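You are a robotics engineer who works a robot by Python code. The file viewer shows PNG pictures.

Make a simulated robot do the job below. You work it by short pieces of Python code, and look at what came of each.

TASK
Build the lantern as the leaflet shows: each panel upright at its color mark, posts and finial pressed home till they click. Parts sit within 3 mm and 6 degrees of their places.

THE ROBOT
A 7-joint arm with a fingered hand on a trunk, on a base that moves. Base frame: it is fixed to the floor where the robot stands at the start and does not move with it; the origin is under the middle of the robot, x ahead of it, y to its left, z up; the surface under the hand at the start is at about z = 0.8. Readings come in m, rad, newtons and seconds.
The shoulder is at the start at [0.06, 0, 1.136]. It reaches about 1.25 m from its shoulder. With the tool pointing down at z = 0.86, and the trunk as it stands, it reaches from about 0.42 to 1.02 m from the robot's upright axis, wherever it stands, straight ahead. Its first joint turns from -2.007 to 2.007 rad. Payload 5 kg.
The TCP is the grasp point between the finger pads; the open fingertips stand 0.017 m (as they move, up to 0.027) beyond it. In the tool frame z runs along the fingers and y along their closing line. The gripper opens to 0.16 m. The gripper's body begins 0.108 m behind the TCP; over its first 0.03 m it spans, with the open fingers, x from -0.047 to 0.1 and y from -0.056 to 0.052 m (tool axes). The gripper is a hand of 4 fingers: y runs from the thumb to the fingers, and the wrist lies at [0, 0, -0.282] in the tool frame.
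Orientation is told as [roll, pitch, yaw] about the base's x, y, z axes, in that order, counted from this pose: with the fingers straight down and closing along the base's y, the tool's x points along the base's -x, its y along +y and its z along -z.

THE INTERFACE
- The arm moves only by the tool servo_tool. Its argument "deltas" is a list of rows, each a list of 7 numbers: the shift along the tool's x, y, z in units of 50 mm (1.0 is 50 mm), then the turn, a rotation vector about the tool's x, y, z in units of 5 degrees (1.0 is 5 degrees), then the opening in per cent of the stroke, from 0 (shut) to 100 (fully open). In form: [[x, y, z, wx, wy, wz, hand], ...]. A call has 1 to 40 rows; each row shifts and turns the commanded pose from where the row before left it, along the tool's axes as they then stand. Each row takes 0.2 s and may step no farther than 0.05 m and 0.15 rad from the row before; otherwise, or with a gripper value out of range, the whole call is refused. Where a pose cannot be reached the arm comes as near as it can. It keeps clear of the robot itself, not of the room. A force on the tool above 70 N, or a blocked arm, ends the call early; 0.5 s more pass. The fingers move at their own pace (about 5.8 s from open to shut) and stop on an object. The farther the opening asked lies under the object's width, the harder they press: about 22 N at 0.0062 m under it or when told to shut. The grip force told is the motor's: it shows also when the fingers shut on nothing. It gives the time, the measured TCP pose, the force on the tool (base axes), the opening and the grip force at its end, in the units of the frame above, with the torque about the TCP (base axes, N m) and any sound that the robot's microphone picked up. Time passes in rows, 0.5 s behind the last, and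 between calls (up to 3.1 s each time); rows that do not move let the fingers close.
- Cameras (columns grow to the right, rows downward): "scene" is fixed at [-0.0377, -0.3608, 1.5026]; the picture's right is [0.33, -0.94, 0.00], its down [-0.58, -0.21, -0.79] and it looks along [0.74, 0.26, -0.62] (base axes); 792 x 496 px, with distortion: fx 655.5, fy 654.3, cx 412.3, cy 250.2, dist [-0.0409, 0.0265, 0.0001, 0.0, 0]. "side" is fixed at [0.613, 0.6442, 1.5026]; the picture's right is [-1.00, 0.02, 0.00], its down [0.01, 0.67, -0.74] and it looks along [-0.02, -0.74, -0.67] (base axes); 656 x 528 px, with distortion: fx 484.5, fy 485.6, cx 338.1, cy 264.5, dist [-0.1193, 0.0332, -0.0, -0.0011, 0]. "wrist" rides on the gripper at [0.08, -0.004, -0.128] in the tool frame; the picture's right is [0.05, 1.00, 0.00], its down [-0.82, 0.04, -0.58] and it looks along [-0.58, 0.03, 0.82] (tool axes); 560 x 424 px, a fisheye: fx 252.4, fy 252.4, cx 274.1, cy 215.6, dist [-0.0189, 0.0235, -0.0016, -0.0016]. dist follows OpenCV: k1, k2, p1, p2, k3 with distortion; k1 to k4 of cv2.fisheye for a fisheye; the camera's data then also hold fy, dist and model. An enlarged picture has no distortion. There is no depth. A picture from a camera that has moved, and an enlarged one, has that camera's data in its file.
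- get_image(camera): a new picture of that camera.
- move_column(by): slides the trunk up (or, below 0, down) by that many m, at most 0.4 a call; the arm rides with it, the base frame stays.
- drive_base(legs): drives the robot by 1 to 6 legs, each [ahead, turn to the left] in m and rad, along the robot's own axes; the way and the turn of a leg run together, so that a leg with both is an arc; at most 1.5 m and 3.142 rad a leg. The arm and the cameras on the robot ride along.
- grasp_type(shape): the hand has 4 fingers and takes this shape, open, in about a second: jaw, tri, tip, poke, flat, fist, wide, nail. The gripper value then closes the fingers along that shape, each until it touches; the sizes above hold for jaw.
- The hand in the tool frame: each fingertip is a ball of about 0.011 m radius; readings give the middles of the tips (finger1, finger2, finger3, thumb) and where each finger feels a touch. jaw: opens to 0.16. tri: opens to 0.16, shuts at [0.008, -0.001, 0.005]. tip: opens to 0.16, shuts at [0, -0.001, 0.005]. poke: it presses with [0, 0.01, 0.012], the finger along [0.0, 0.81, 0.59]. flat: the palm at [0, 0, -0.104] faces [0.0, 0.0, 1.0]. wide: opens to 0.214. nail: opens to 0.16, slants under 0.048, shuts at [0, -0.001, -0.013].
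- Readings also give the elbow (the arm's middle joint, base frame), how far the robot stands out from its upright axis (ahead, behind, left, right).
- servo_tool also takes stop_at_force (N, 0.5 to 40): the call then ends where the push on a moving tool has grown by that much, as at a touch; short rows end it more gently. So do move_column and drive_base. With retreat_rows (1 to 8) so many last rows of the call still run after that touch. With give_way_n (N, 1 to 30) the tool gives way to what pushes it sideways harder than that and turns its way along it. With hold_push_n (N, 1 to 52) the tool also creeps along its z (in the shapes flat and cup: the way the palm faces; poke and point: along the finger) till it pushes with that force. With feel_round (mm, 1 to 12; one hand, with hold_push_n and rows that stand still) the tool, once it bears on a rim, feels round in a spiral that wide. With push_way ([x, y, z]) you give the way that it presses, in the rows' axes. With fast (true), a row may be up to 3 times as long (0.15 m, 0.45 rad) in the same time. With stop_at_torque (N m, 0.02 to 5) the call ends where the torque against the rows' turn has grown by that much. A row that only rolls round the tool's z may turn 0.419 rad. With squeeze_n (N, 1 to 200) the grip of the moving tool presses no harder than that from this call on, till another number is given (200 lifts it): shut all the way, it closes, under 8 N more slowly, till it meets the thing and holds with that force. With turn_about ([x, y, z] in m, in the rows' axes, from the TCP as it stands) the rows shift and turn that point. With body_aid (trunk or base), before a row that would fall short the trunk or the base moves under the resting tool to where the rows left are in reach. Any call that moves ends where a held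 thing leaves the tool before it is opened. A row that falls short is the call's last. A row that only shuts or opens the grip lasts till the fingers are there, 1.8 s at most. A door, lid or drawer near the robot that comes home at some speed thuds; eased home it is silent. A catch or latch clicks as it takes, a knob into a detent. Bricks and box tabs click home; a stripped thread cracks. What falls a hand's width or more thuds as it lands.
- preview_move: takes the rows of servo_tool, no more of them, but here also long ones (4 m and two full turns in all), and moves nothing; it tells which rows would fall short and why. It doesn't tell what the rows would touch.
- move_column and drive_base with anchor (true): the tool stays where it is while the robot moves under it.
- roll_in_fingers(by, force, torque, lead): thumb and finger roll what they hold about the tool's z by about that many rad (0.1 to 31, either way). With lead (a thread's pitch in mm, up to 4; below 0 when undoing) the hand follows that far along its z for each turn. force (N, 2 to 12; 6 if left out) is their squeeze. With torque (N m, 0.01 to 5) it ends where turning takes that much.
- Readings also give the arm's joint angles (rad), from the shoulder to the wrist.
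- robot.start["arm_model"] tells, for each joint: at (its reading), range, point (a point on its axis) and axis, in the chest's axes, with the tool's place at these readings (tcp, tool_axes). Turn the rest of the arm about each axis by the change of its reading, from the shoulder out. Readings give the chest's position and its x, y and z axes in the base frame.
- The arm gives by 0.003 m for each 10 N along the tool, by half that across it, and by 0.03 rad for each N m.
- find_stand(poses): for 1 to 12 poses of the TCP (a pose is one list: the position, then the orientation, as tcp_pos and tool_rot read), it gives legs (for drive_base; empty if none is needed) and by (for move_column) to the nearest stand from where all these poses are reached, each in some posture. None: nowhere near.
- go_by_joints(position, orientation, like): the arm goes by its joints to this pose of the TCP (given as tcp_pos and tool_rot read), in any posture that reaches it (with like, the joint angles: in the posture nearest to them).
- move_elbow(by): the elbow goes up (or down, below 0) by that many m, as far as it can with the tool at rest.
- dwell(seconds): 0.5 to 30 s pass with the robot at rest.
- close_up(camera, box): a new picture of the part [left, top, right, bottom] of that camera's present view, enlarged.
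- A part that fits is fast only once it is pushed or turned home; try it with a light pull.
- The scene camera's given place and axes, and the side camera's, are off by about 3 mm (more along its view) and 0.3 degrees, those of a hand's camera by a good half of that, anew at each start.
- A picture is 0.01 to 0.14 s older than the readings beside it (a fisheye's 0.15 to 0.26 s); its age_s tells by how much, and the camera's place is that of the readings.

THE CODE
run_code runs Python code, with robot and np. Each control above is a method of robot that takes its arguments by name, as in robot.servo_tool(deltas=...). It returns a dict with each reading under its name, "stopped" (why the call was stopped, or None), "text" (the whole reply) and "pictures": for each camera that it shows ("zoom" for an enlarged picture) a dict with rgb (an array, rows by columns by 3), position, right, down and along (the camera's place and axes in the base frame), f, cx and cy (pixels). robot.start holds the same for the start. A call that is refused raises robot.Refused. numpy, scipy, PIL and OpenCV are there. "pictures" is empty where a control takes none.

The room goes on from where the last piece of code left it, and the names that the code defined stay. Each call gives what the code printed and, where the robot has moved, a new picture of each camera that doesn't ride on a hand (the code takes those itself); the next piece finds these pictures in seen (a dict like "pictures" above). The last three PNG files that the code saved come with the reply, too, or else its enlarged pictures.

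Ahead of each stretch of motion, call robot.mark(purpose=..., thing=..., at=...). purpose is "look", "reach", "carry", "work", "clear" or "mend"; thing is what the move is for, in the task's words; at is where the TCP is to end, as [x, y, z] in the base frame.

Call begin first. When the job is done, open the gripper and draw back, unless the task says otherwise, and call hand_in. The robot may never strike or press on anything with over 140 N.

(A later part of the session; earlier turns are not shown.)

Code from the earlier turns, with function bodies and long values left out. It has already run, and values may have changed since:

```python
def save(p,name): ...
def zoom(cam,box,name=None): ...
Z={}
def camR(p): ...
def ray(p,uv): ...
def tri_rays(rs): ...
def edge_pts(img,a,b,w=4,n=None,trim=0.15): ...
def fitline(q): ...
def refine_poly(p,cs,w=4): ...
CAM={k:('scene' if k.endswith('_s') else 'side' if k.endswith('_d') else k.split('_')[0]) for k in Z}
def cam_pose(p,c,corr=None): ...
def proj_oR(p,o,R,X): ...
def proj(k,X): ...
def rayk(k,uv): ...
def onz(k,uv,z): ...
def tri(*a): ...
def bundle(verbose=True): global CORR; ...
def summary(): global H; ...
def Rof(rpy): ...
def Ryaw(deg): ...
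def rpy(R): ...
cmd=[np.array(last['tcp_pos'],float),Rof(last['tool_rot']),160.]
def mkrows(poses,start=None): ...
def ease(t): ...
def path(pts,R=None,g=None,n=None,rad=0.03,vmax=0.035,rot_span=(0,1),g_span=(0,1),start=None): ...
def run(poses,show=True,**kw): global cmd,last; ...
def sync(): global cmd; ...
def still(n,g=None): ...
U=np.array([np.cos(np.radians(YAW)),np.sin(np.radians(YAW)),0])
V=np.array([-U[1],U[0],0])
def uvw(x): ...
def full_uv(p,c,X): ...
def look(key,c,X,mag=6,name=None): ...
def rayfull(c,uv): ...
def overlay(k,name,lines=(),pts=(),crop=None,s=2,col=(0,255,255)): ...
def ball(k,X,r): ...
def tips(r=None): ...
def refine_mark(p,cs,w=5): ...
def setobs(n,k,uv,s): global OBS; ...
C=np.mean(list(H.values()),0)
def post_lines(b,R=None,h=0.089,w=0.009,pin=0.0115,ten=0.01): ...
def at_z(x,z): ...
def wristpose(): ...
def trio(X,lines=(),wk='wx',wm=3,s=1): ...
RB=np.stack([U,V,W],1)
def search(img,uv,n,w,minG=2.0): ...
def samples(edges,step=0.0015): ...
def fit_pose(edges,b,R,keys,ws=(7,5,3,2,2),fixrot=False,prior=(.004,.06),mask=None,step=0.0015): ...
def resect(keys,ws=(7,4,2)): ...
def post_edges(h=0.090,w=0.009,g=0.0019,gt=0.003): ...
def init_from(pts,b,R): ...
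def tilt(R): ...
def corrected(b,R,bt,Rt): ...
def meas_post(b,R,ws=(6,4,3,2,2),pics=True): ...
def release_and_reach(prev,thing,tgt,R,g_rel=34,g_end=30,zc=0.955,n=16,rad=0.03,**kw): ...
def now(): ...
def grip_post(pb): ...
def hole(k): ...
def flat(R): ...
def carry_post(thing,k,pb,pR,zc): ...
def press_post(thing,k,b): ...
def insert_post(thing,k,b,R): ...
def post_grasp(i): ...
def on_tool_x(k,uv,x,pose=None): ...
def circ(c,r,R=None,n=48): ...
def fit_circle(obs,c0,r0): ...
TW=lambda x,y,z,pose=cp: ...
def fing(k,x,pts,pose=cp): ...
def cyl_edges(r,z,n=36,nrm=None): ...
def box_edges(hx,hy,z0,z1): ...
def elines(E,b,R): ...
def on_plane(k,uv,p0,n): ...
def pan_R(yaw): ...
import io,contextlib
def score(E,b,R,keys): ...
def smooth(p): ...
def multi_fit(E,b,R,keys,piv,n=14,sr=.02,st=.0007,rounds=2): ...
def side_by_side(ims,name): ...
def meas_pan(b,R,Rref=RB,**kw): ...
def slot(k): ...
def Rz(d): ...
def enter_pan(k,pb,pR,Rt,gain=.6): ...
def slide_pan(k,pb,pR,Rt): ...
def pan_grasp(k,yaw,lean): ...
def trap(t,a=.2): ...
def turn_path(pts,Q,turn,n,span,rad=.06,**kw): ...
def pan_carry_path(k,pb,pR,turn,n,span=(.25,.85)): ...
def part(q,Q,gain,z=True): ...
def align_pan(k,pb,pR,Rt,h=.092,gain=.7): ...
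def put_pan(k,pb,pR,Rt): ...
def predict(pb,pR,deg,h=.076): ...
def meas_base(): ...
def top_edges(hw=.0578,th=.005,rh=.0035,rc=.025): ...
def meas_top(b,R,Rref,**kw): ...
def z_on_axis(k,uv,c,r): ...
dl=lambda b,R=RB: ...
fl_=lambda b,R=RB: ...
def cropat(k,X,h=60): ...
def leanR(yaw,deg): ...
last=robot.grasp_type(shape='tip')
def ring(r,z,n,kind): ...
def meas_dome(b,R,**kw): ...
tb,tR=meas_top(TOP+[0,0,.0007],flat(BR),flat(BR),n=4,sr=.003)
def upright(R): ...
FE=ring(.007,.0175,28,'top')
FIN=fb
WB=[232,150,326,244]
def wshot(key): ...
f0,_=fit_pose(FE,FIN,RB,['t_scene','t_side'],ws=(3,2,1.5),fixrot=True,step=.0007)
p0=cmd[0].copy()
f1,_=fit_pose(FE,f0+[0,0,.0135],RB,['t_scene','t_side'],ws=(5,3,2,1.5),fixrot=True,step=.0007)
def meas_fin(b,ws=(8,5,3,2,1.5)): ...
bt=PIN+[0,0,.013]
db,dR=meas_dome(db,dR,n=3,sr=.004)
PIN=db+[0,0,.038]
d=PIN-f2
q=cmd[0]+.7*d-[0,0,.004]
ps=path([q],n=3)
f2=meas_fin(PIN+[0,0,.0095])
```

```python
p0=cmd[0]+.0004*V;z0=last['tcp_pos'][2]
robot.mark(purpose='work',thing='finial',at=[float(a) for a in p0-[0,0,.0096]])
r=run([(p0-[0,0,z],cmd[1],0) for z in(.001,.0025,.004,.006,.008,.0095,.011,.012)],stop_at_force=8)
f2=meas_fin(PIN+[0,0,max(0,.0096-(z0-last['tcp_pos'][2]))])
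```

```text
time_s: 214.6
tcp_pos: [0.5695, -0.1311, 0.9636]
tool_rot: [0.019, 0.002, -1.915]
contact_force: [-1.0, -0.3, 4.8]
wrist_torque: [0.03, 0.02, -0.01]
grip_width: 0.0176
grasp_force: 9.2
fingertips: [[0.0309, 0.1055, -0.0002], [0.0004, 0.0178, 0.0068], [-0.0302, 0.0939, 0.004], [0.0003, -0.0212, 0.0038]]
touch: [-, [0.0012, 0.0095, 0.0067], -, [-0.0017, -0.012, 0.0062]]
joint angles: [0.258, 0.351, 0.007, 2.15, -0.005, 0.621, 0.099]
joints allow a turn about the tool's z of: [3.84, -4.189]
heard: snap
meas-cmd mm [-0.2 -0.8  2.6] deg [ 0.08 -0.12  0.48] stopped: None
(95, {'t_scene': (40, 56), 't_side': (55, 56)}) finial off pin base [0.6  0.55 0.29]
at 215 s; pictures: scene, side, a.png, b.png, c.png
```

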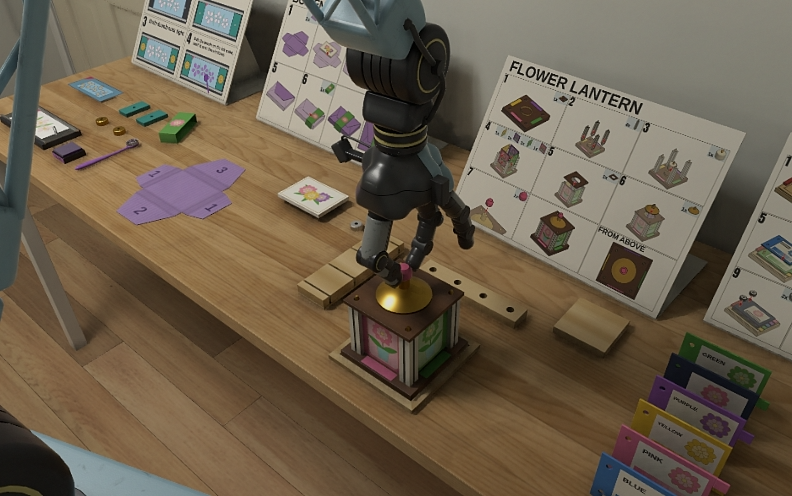

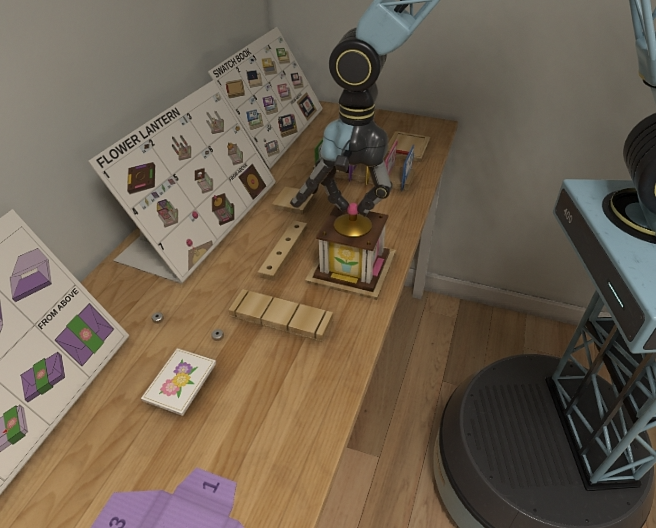

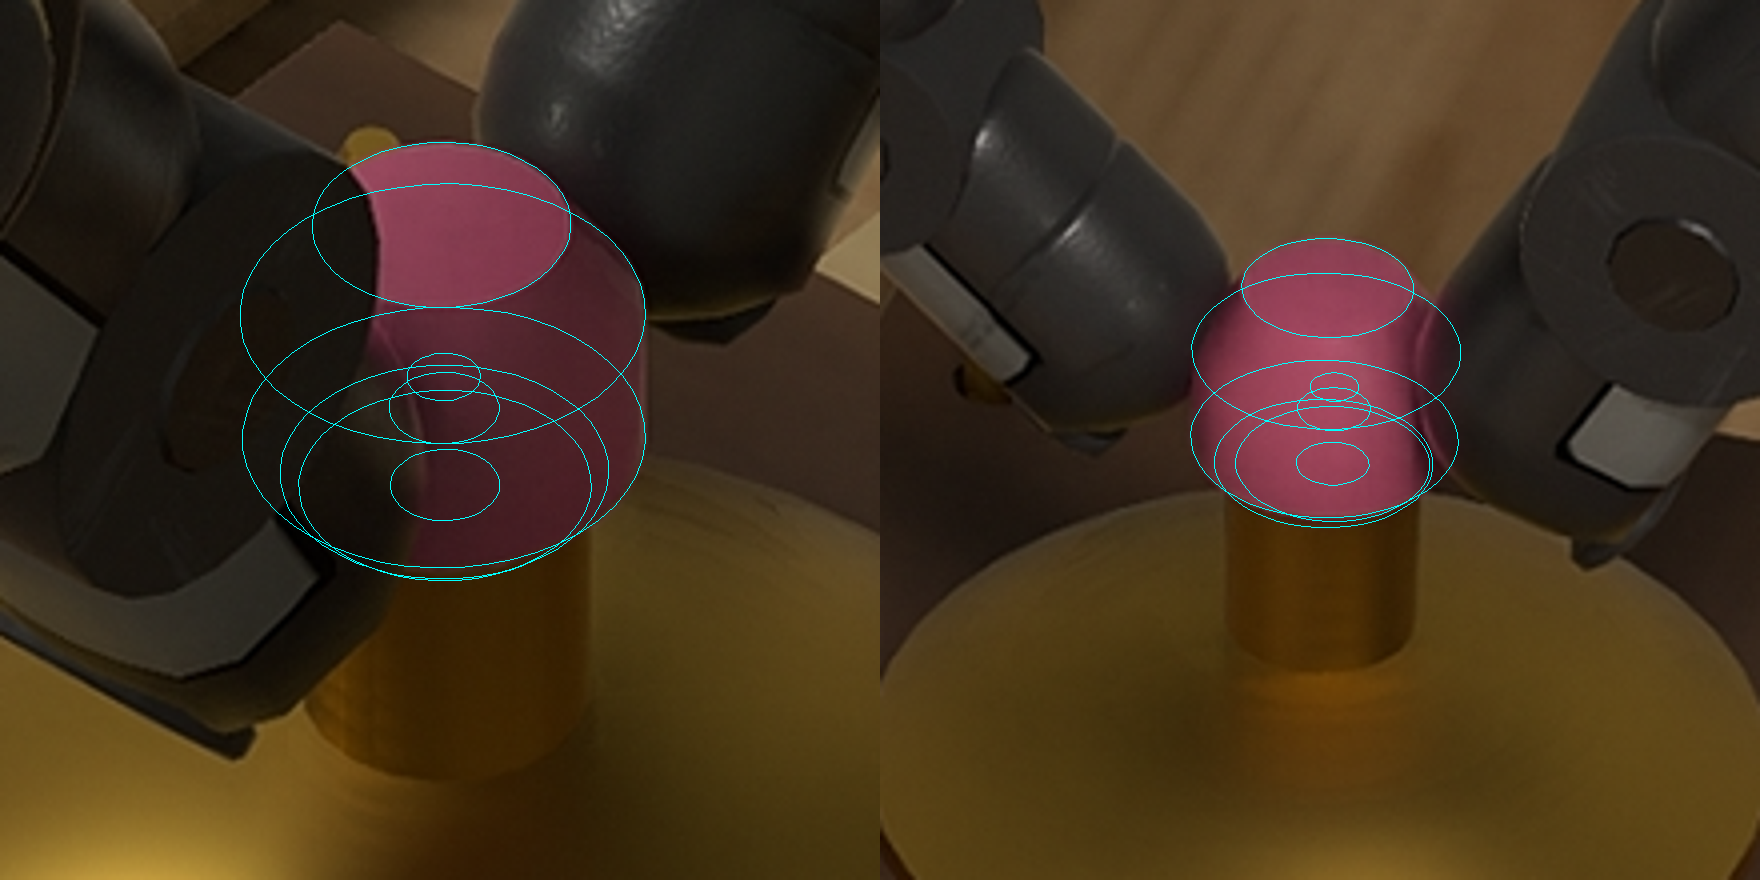

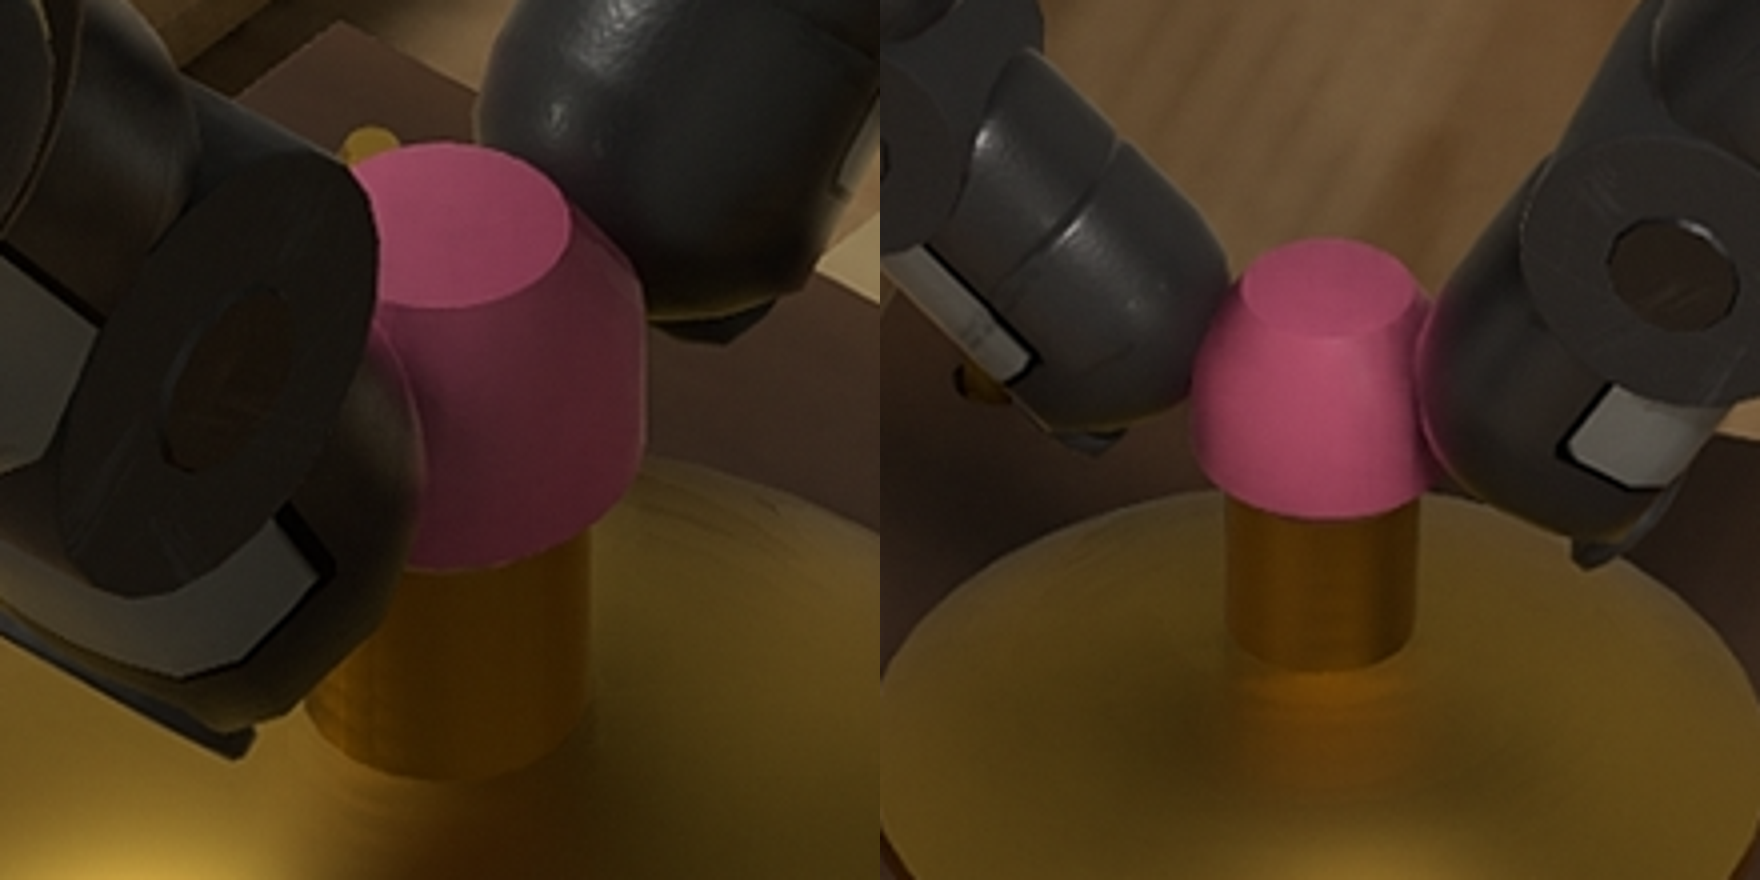

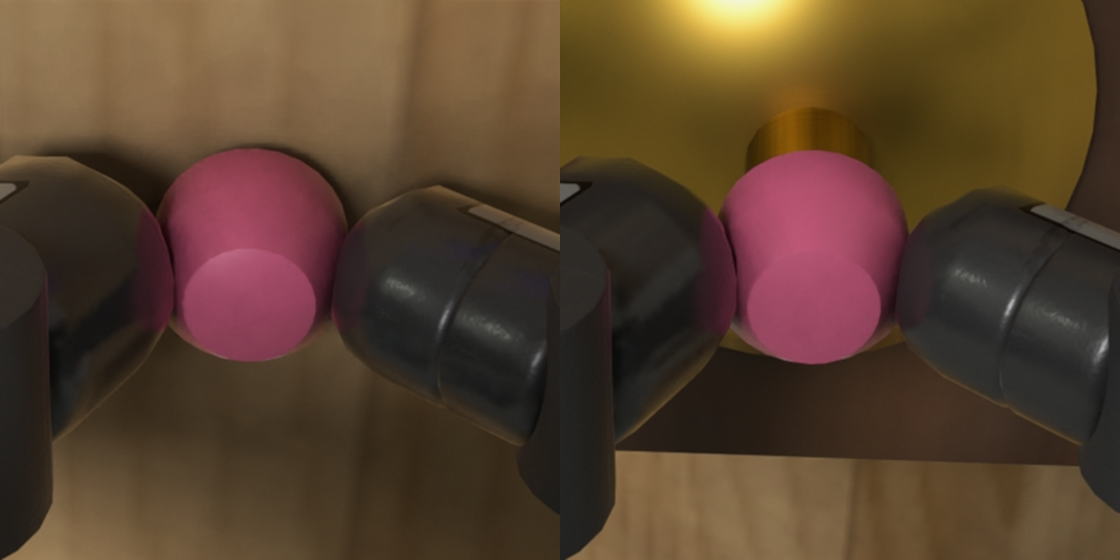

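```python
end=at_z(cmd[0],1.10)-.03*U-.06*V
robot.mark(purpose='clear',thing='finial',at=[float(a) for a in end])
run(still(1,38),show=False)
ps=path([at_z(cmd[0],1.04),end],g=110,n=14,rad=.04);r=run(ps)
Bc,BR=meas_base()
for k in H:
    b,R=meas_post(hole(k),flat(BR),ws=(3,2,2),pics=False);print(k,'off',(RB.T@(b-hole(k))*1000).round(2))
tb,tR=meas_top(tb,tR,flat(BR),n=3,sr=.003)
db,dR=meas_dome(db,dR,n=4,sr=.004);PIN=db+[0,0,.038]
f2=meas_fin(PIN)
look('e_s','scene',C+[0,0,.06],3,'a.png');look('e_d','side',C+[0,0,.06],4.5,'b.png');look('e_w','wx',C+[0,0,.09],3,'c.png');
```

```text
meas-cmd mm [-0.2 -0.8  2.9] deg [ 0.08 -0.12  0.48] stopped: None
time_s: 220.4
tcp_pos: [0.5208, -0.1766, 1.1001]
tool_rot: [0.019, 0.003, -1.915]
contact_force: [-0.1, 0.2, 0.3]
wrist_torque: [0.01, 0.01, -0.02]
grip_width: 0.0966
grasp_force: 0.0
fingertips: [[0.0306, 0.1243, -0.0145], [-0.0001, 0.06, 0.0069], [-0.0308, 0.1248, -0.0146], [0.0007, -0.0603, 0.0042]]
joint angles: [0.333, 0.106, -0.038, 2.115, 0.007, 0.901, -0.03]
joints allow a turn about the tool's z of: [2.967, -2.967]
meas-cmd mm [ 0.  -0.3  0.1] deg [ 0.13 -0.14  0.48] stopped: None
 fit {'b_scene': (1323, 0.98), 'b_side': (1185, 0.97)}
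 base [-0.64 -0.5  -0.  ] [-0.    0.   -0.08]
 fit {'t_scene': (85, 0.68), 't_side': (318, 0.97)}
 post uvw [44.52 44.22 -0.11] tilt [-0.19 -0.08 -0.25]
YP off [ 0.07 -0.23 -0.11]
 fit {'t_scene': (289, 0.98), 't_side': (34, 0.56)}
 post uvw [ 44.17 -45.6   -0.02] tilt [-0.19  0.35  0.11]
PG off [-0.09 -0.07 -0.02]
 fit {'t_scene': (417, 0.99), 't_side': (296, 0.92)}
 post uvw [-45.85 -45.68   0.16] tilt [-0.05  0.1  -0.19]
GK off [-0.13 -0.23  0.16]
 fit {'t_scene': (309, 0.96), 't_side': (395, 0.98)}
 post uvw [-45.64  44.32   0.02] tilt [0.01 0.04 0.14]
KY off [-0.09 -0.21  0.02]
 score (927, {'t_scene': (437, 675), 't_side': (490, 675)})
 plate uvw [-0.83  0.   95.65] tilt(uvw axes) [-0.14  0.01  0.08]
 score (346, {'t_scene': (156, 266), 't_side': (190, 270)})
 dome uvw [ 0.13  0.75 90.18] axis [0.   0.05]
(92, {'t_scene': (45, 56), 't_side': (47, 56)}) finial off pin base [-0.1  -0.11  0.39]
at 221 s; pictures: scene, side, a.png, b.png, c.png
```

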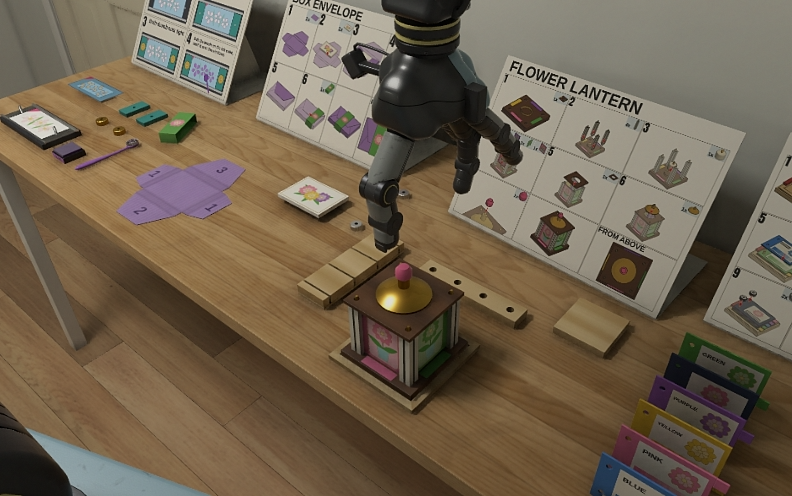

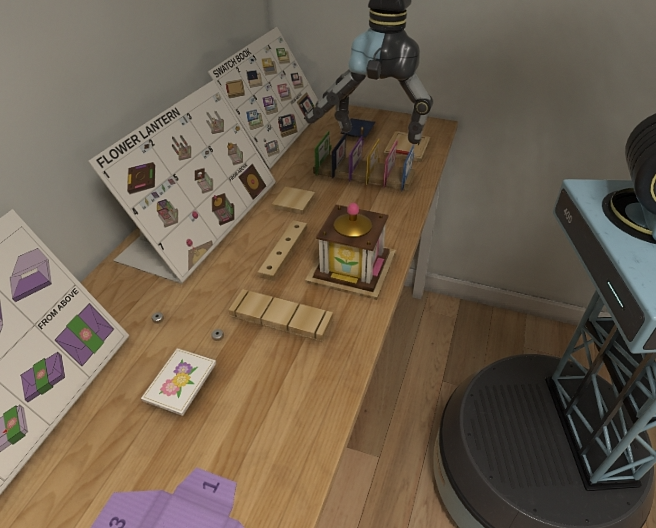

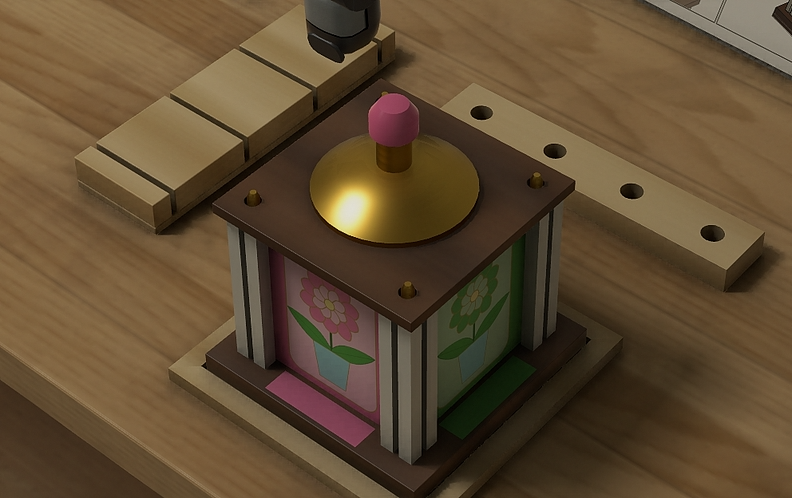

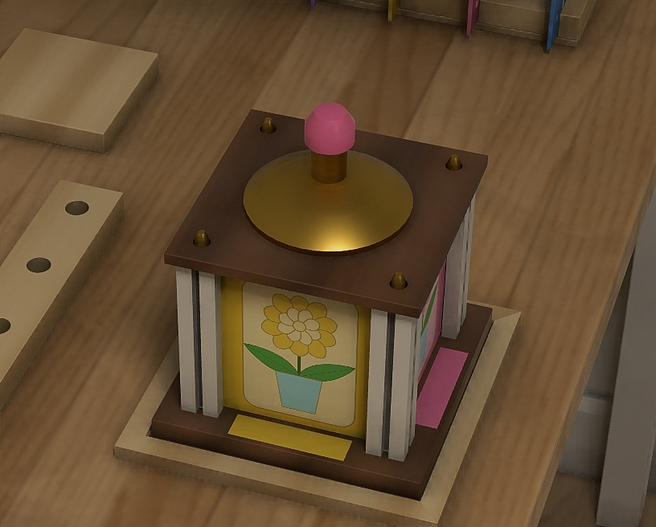

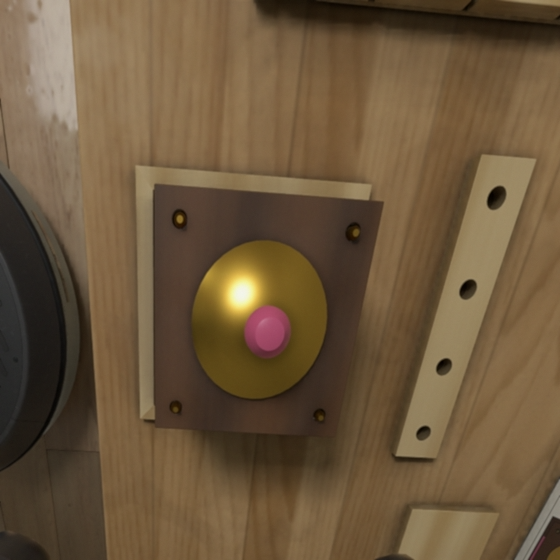

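Request:
hand_in()

```text
Handed in.
```

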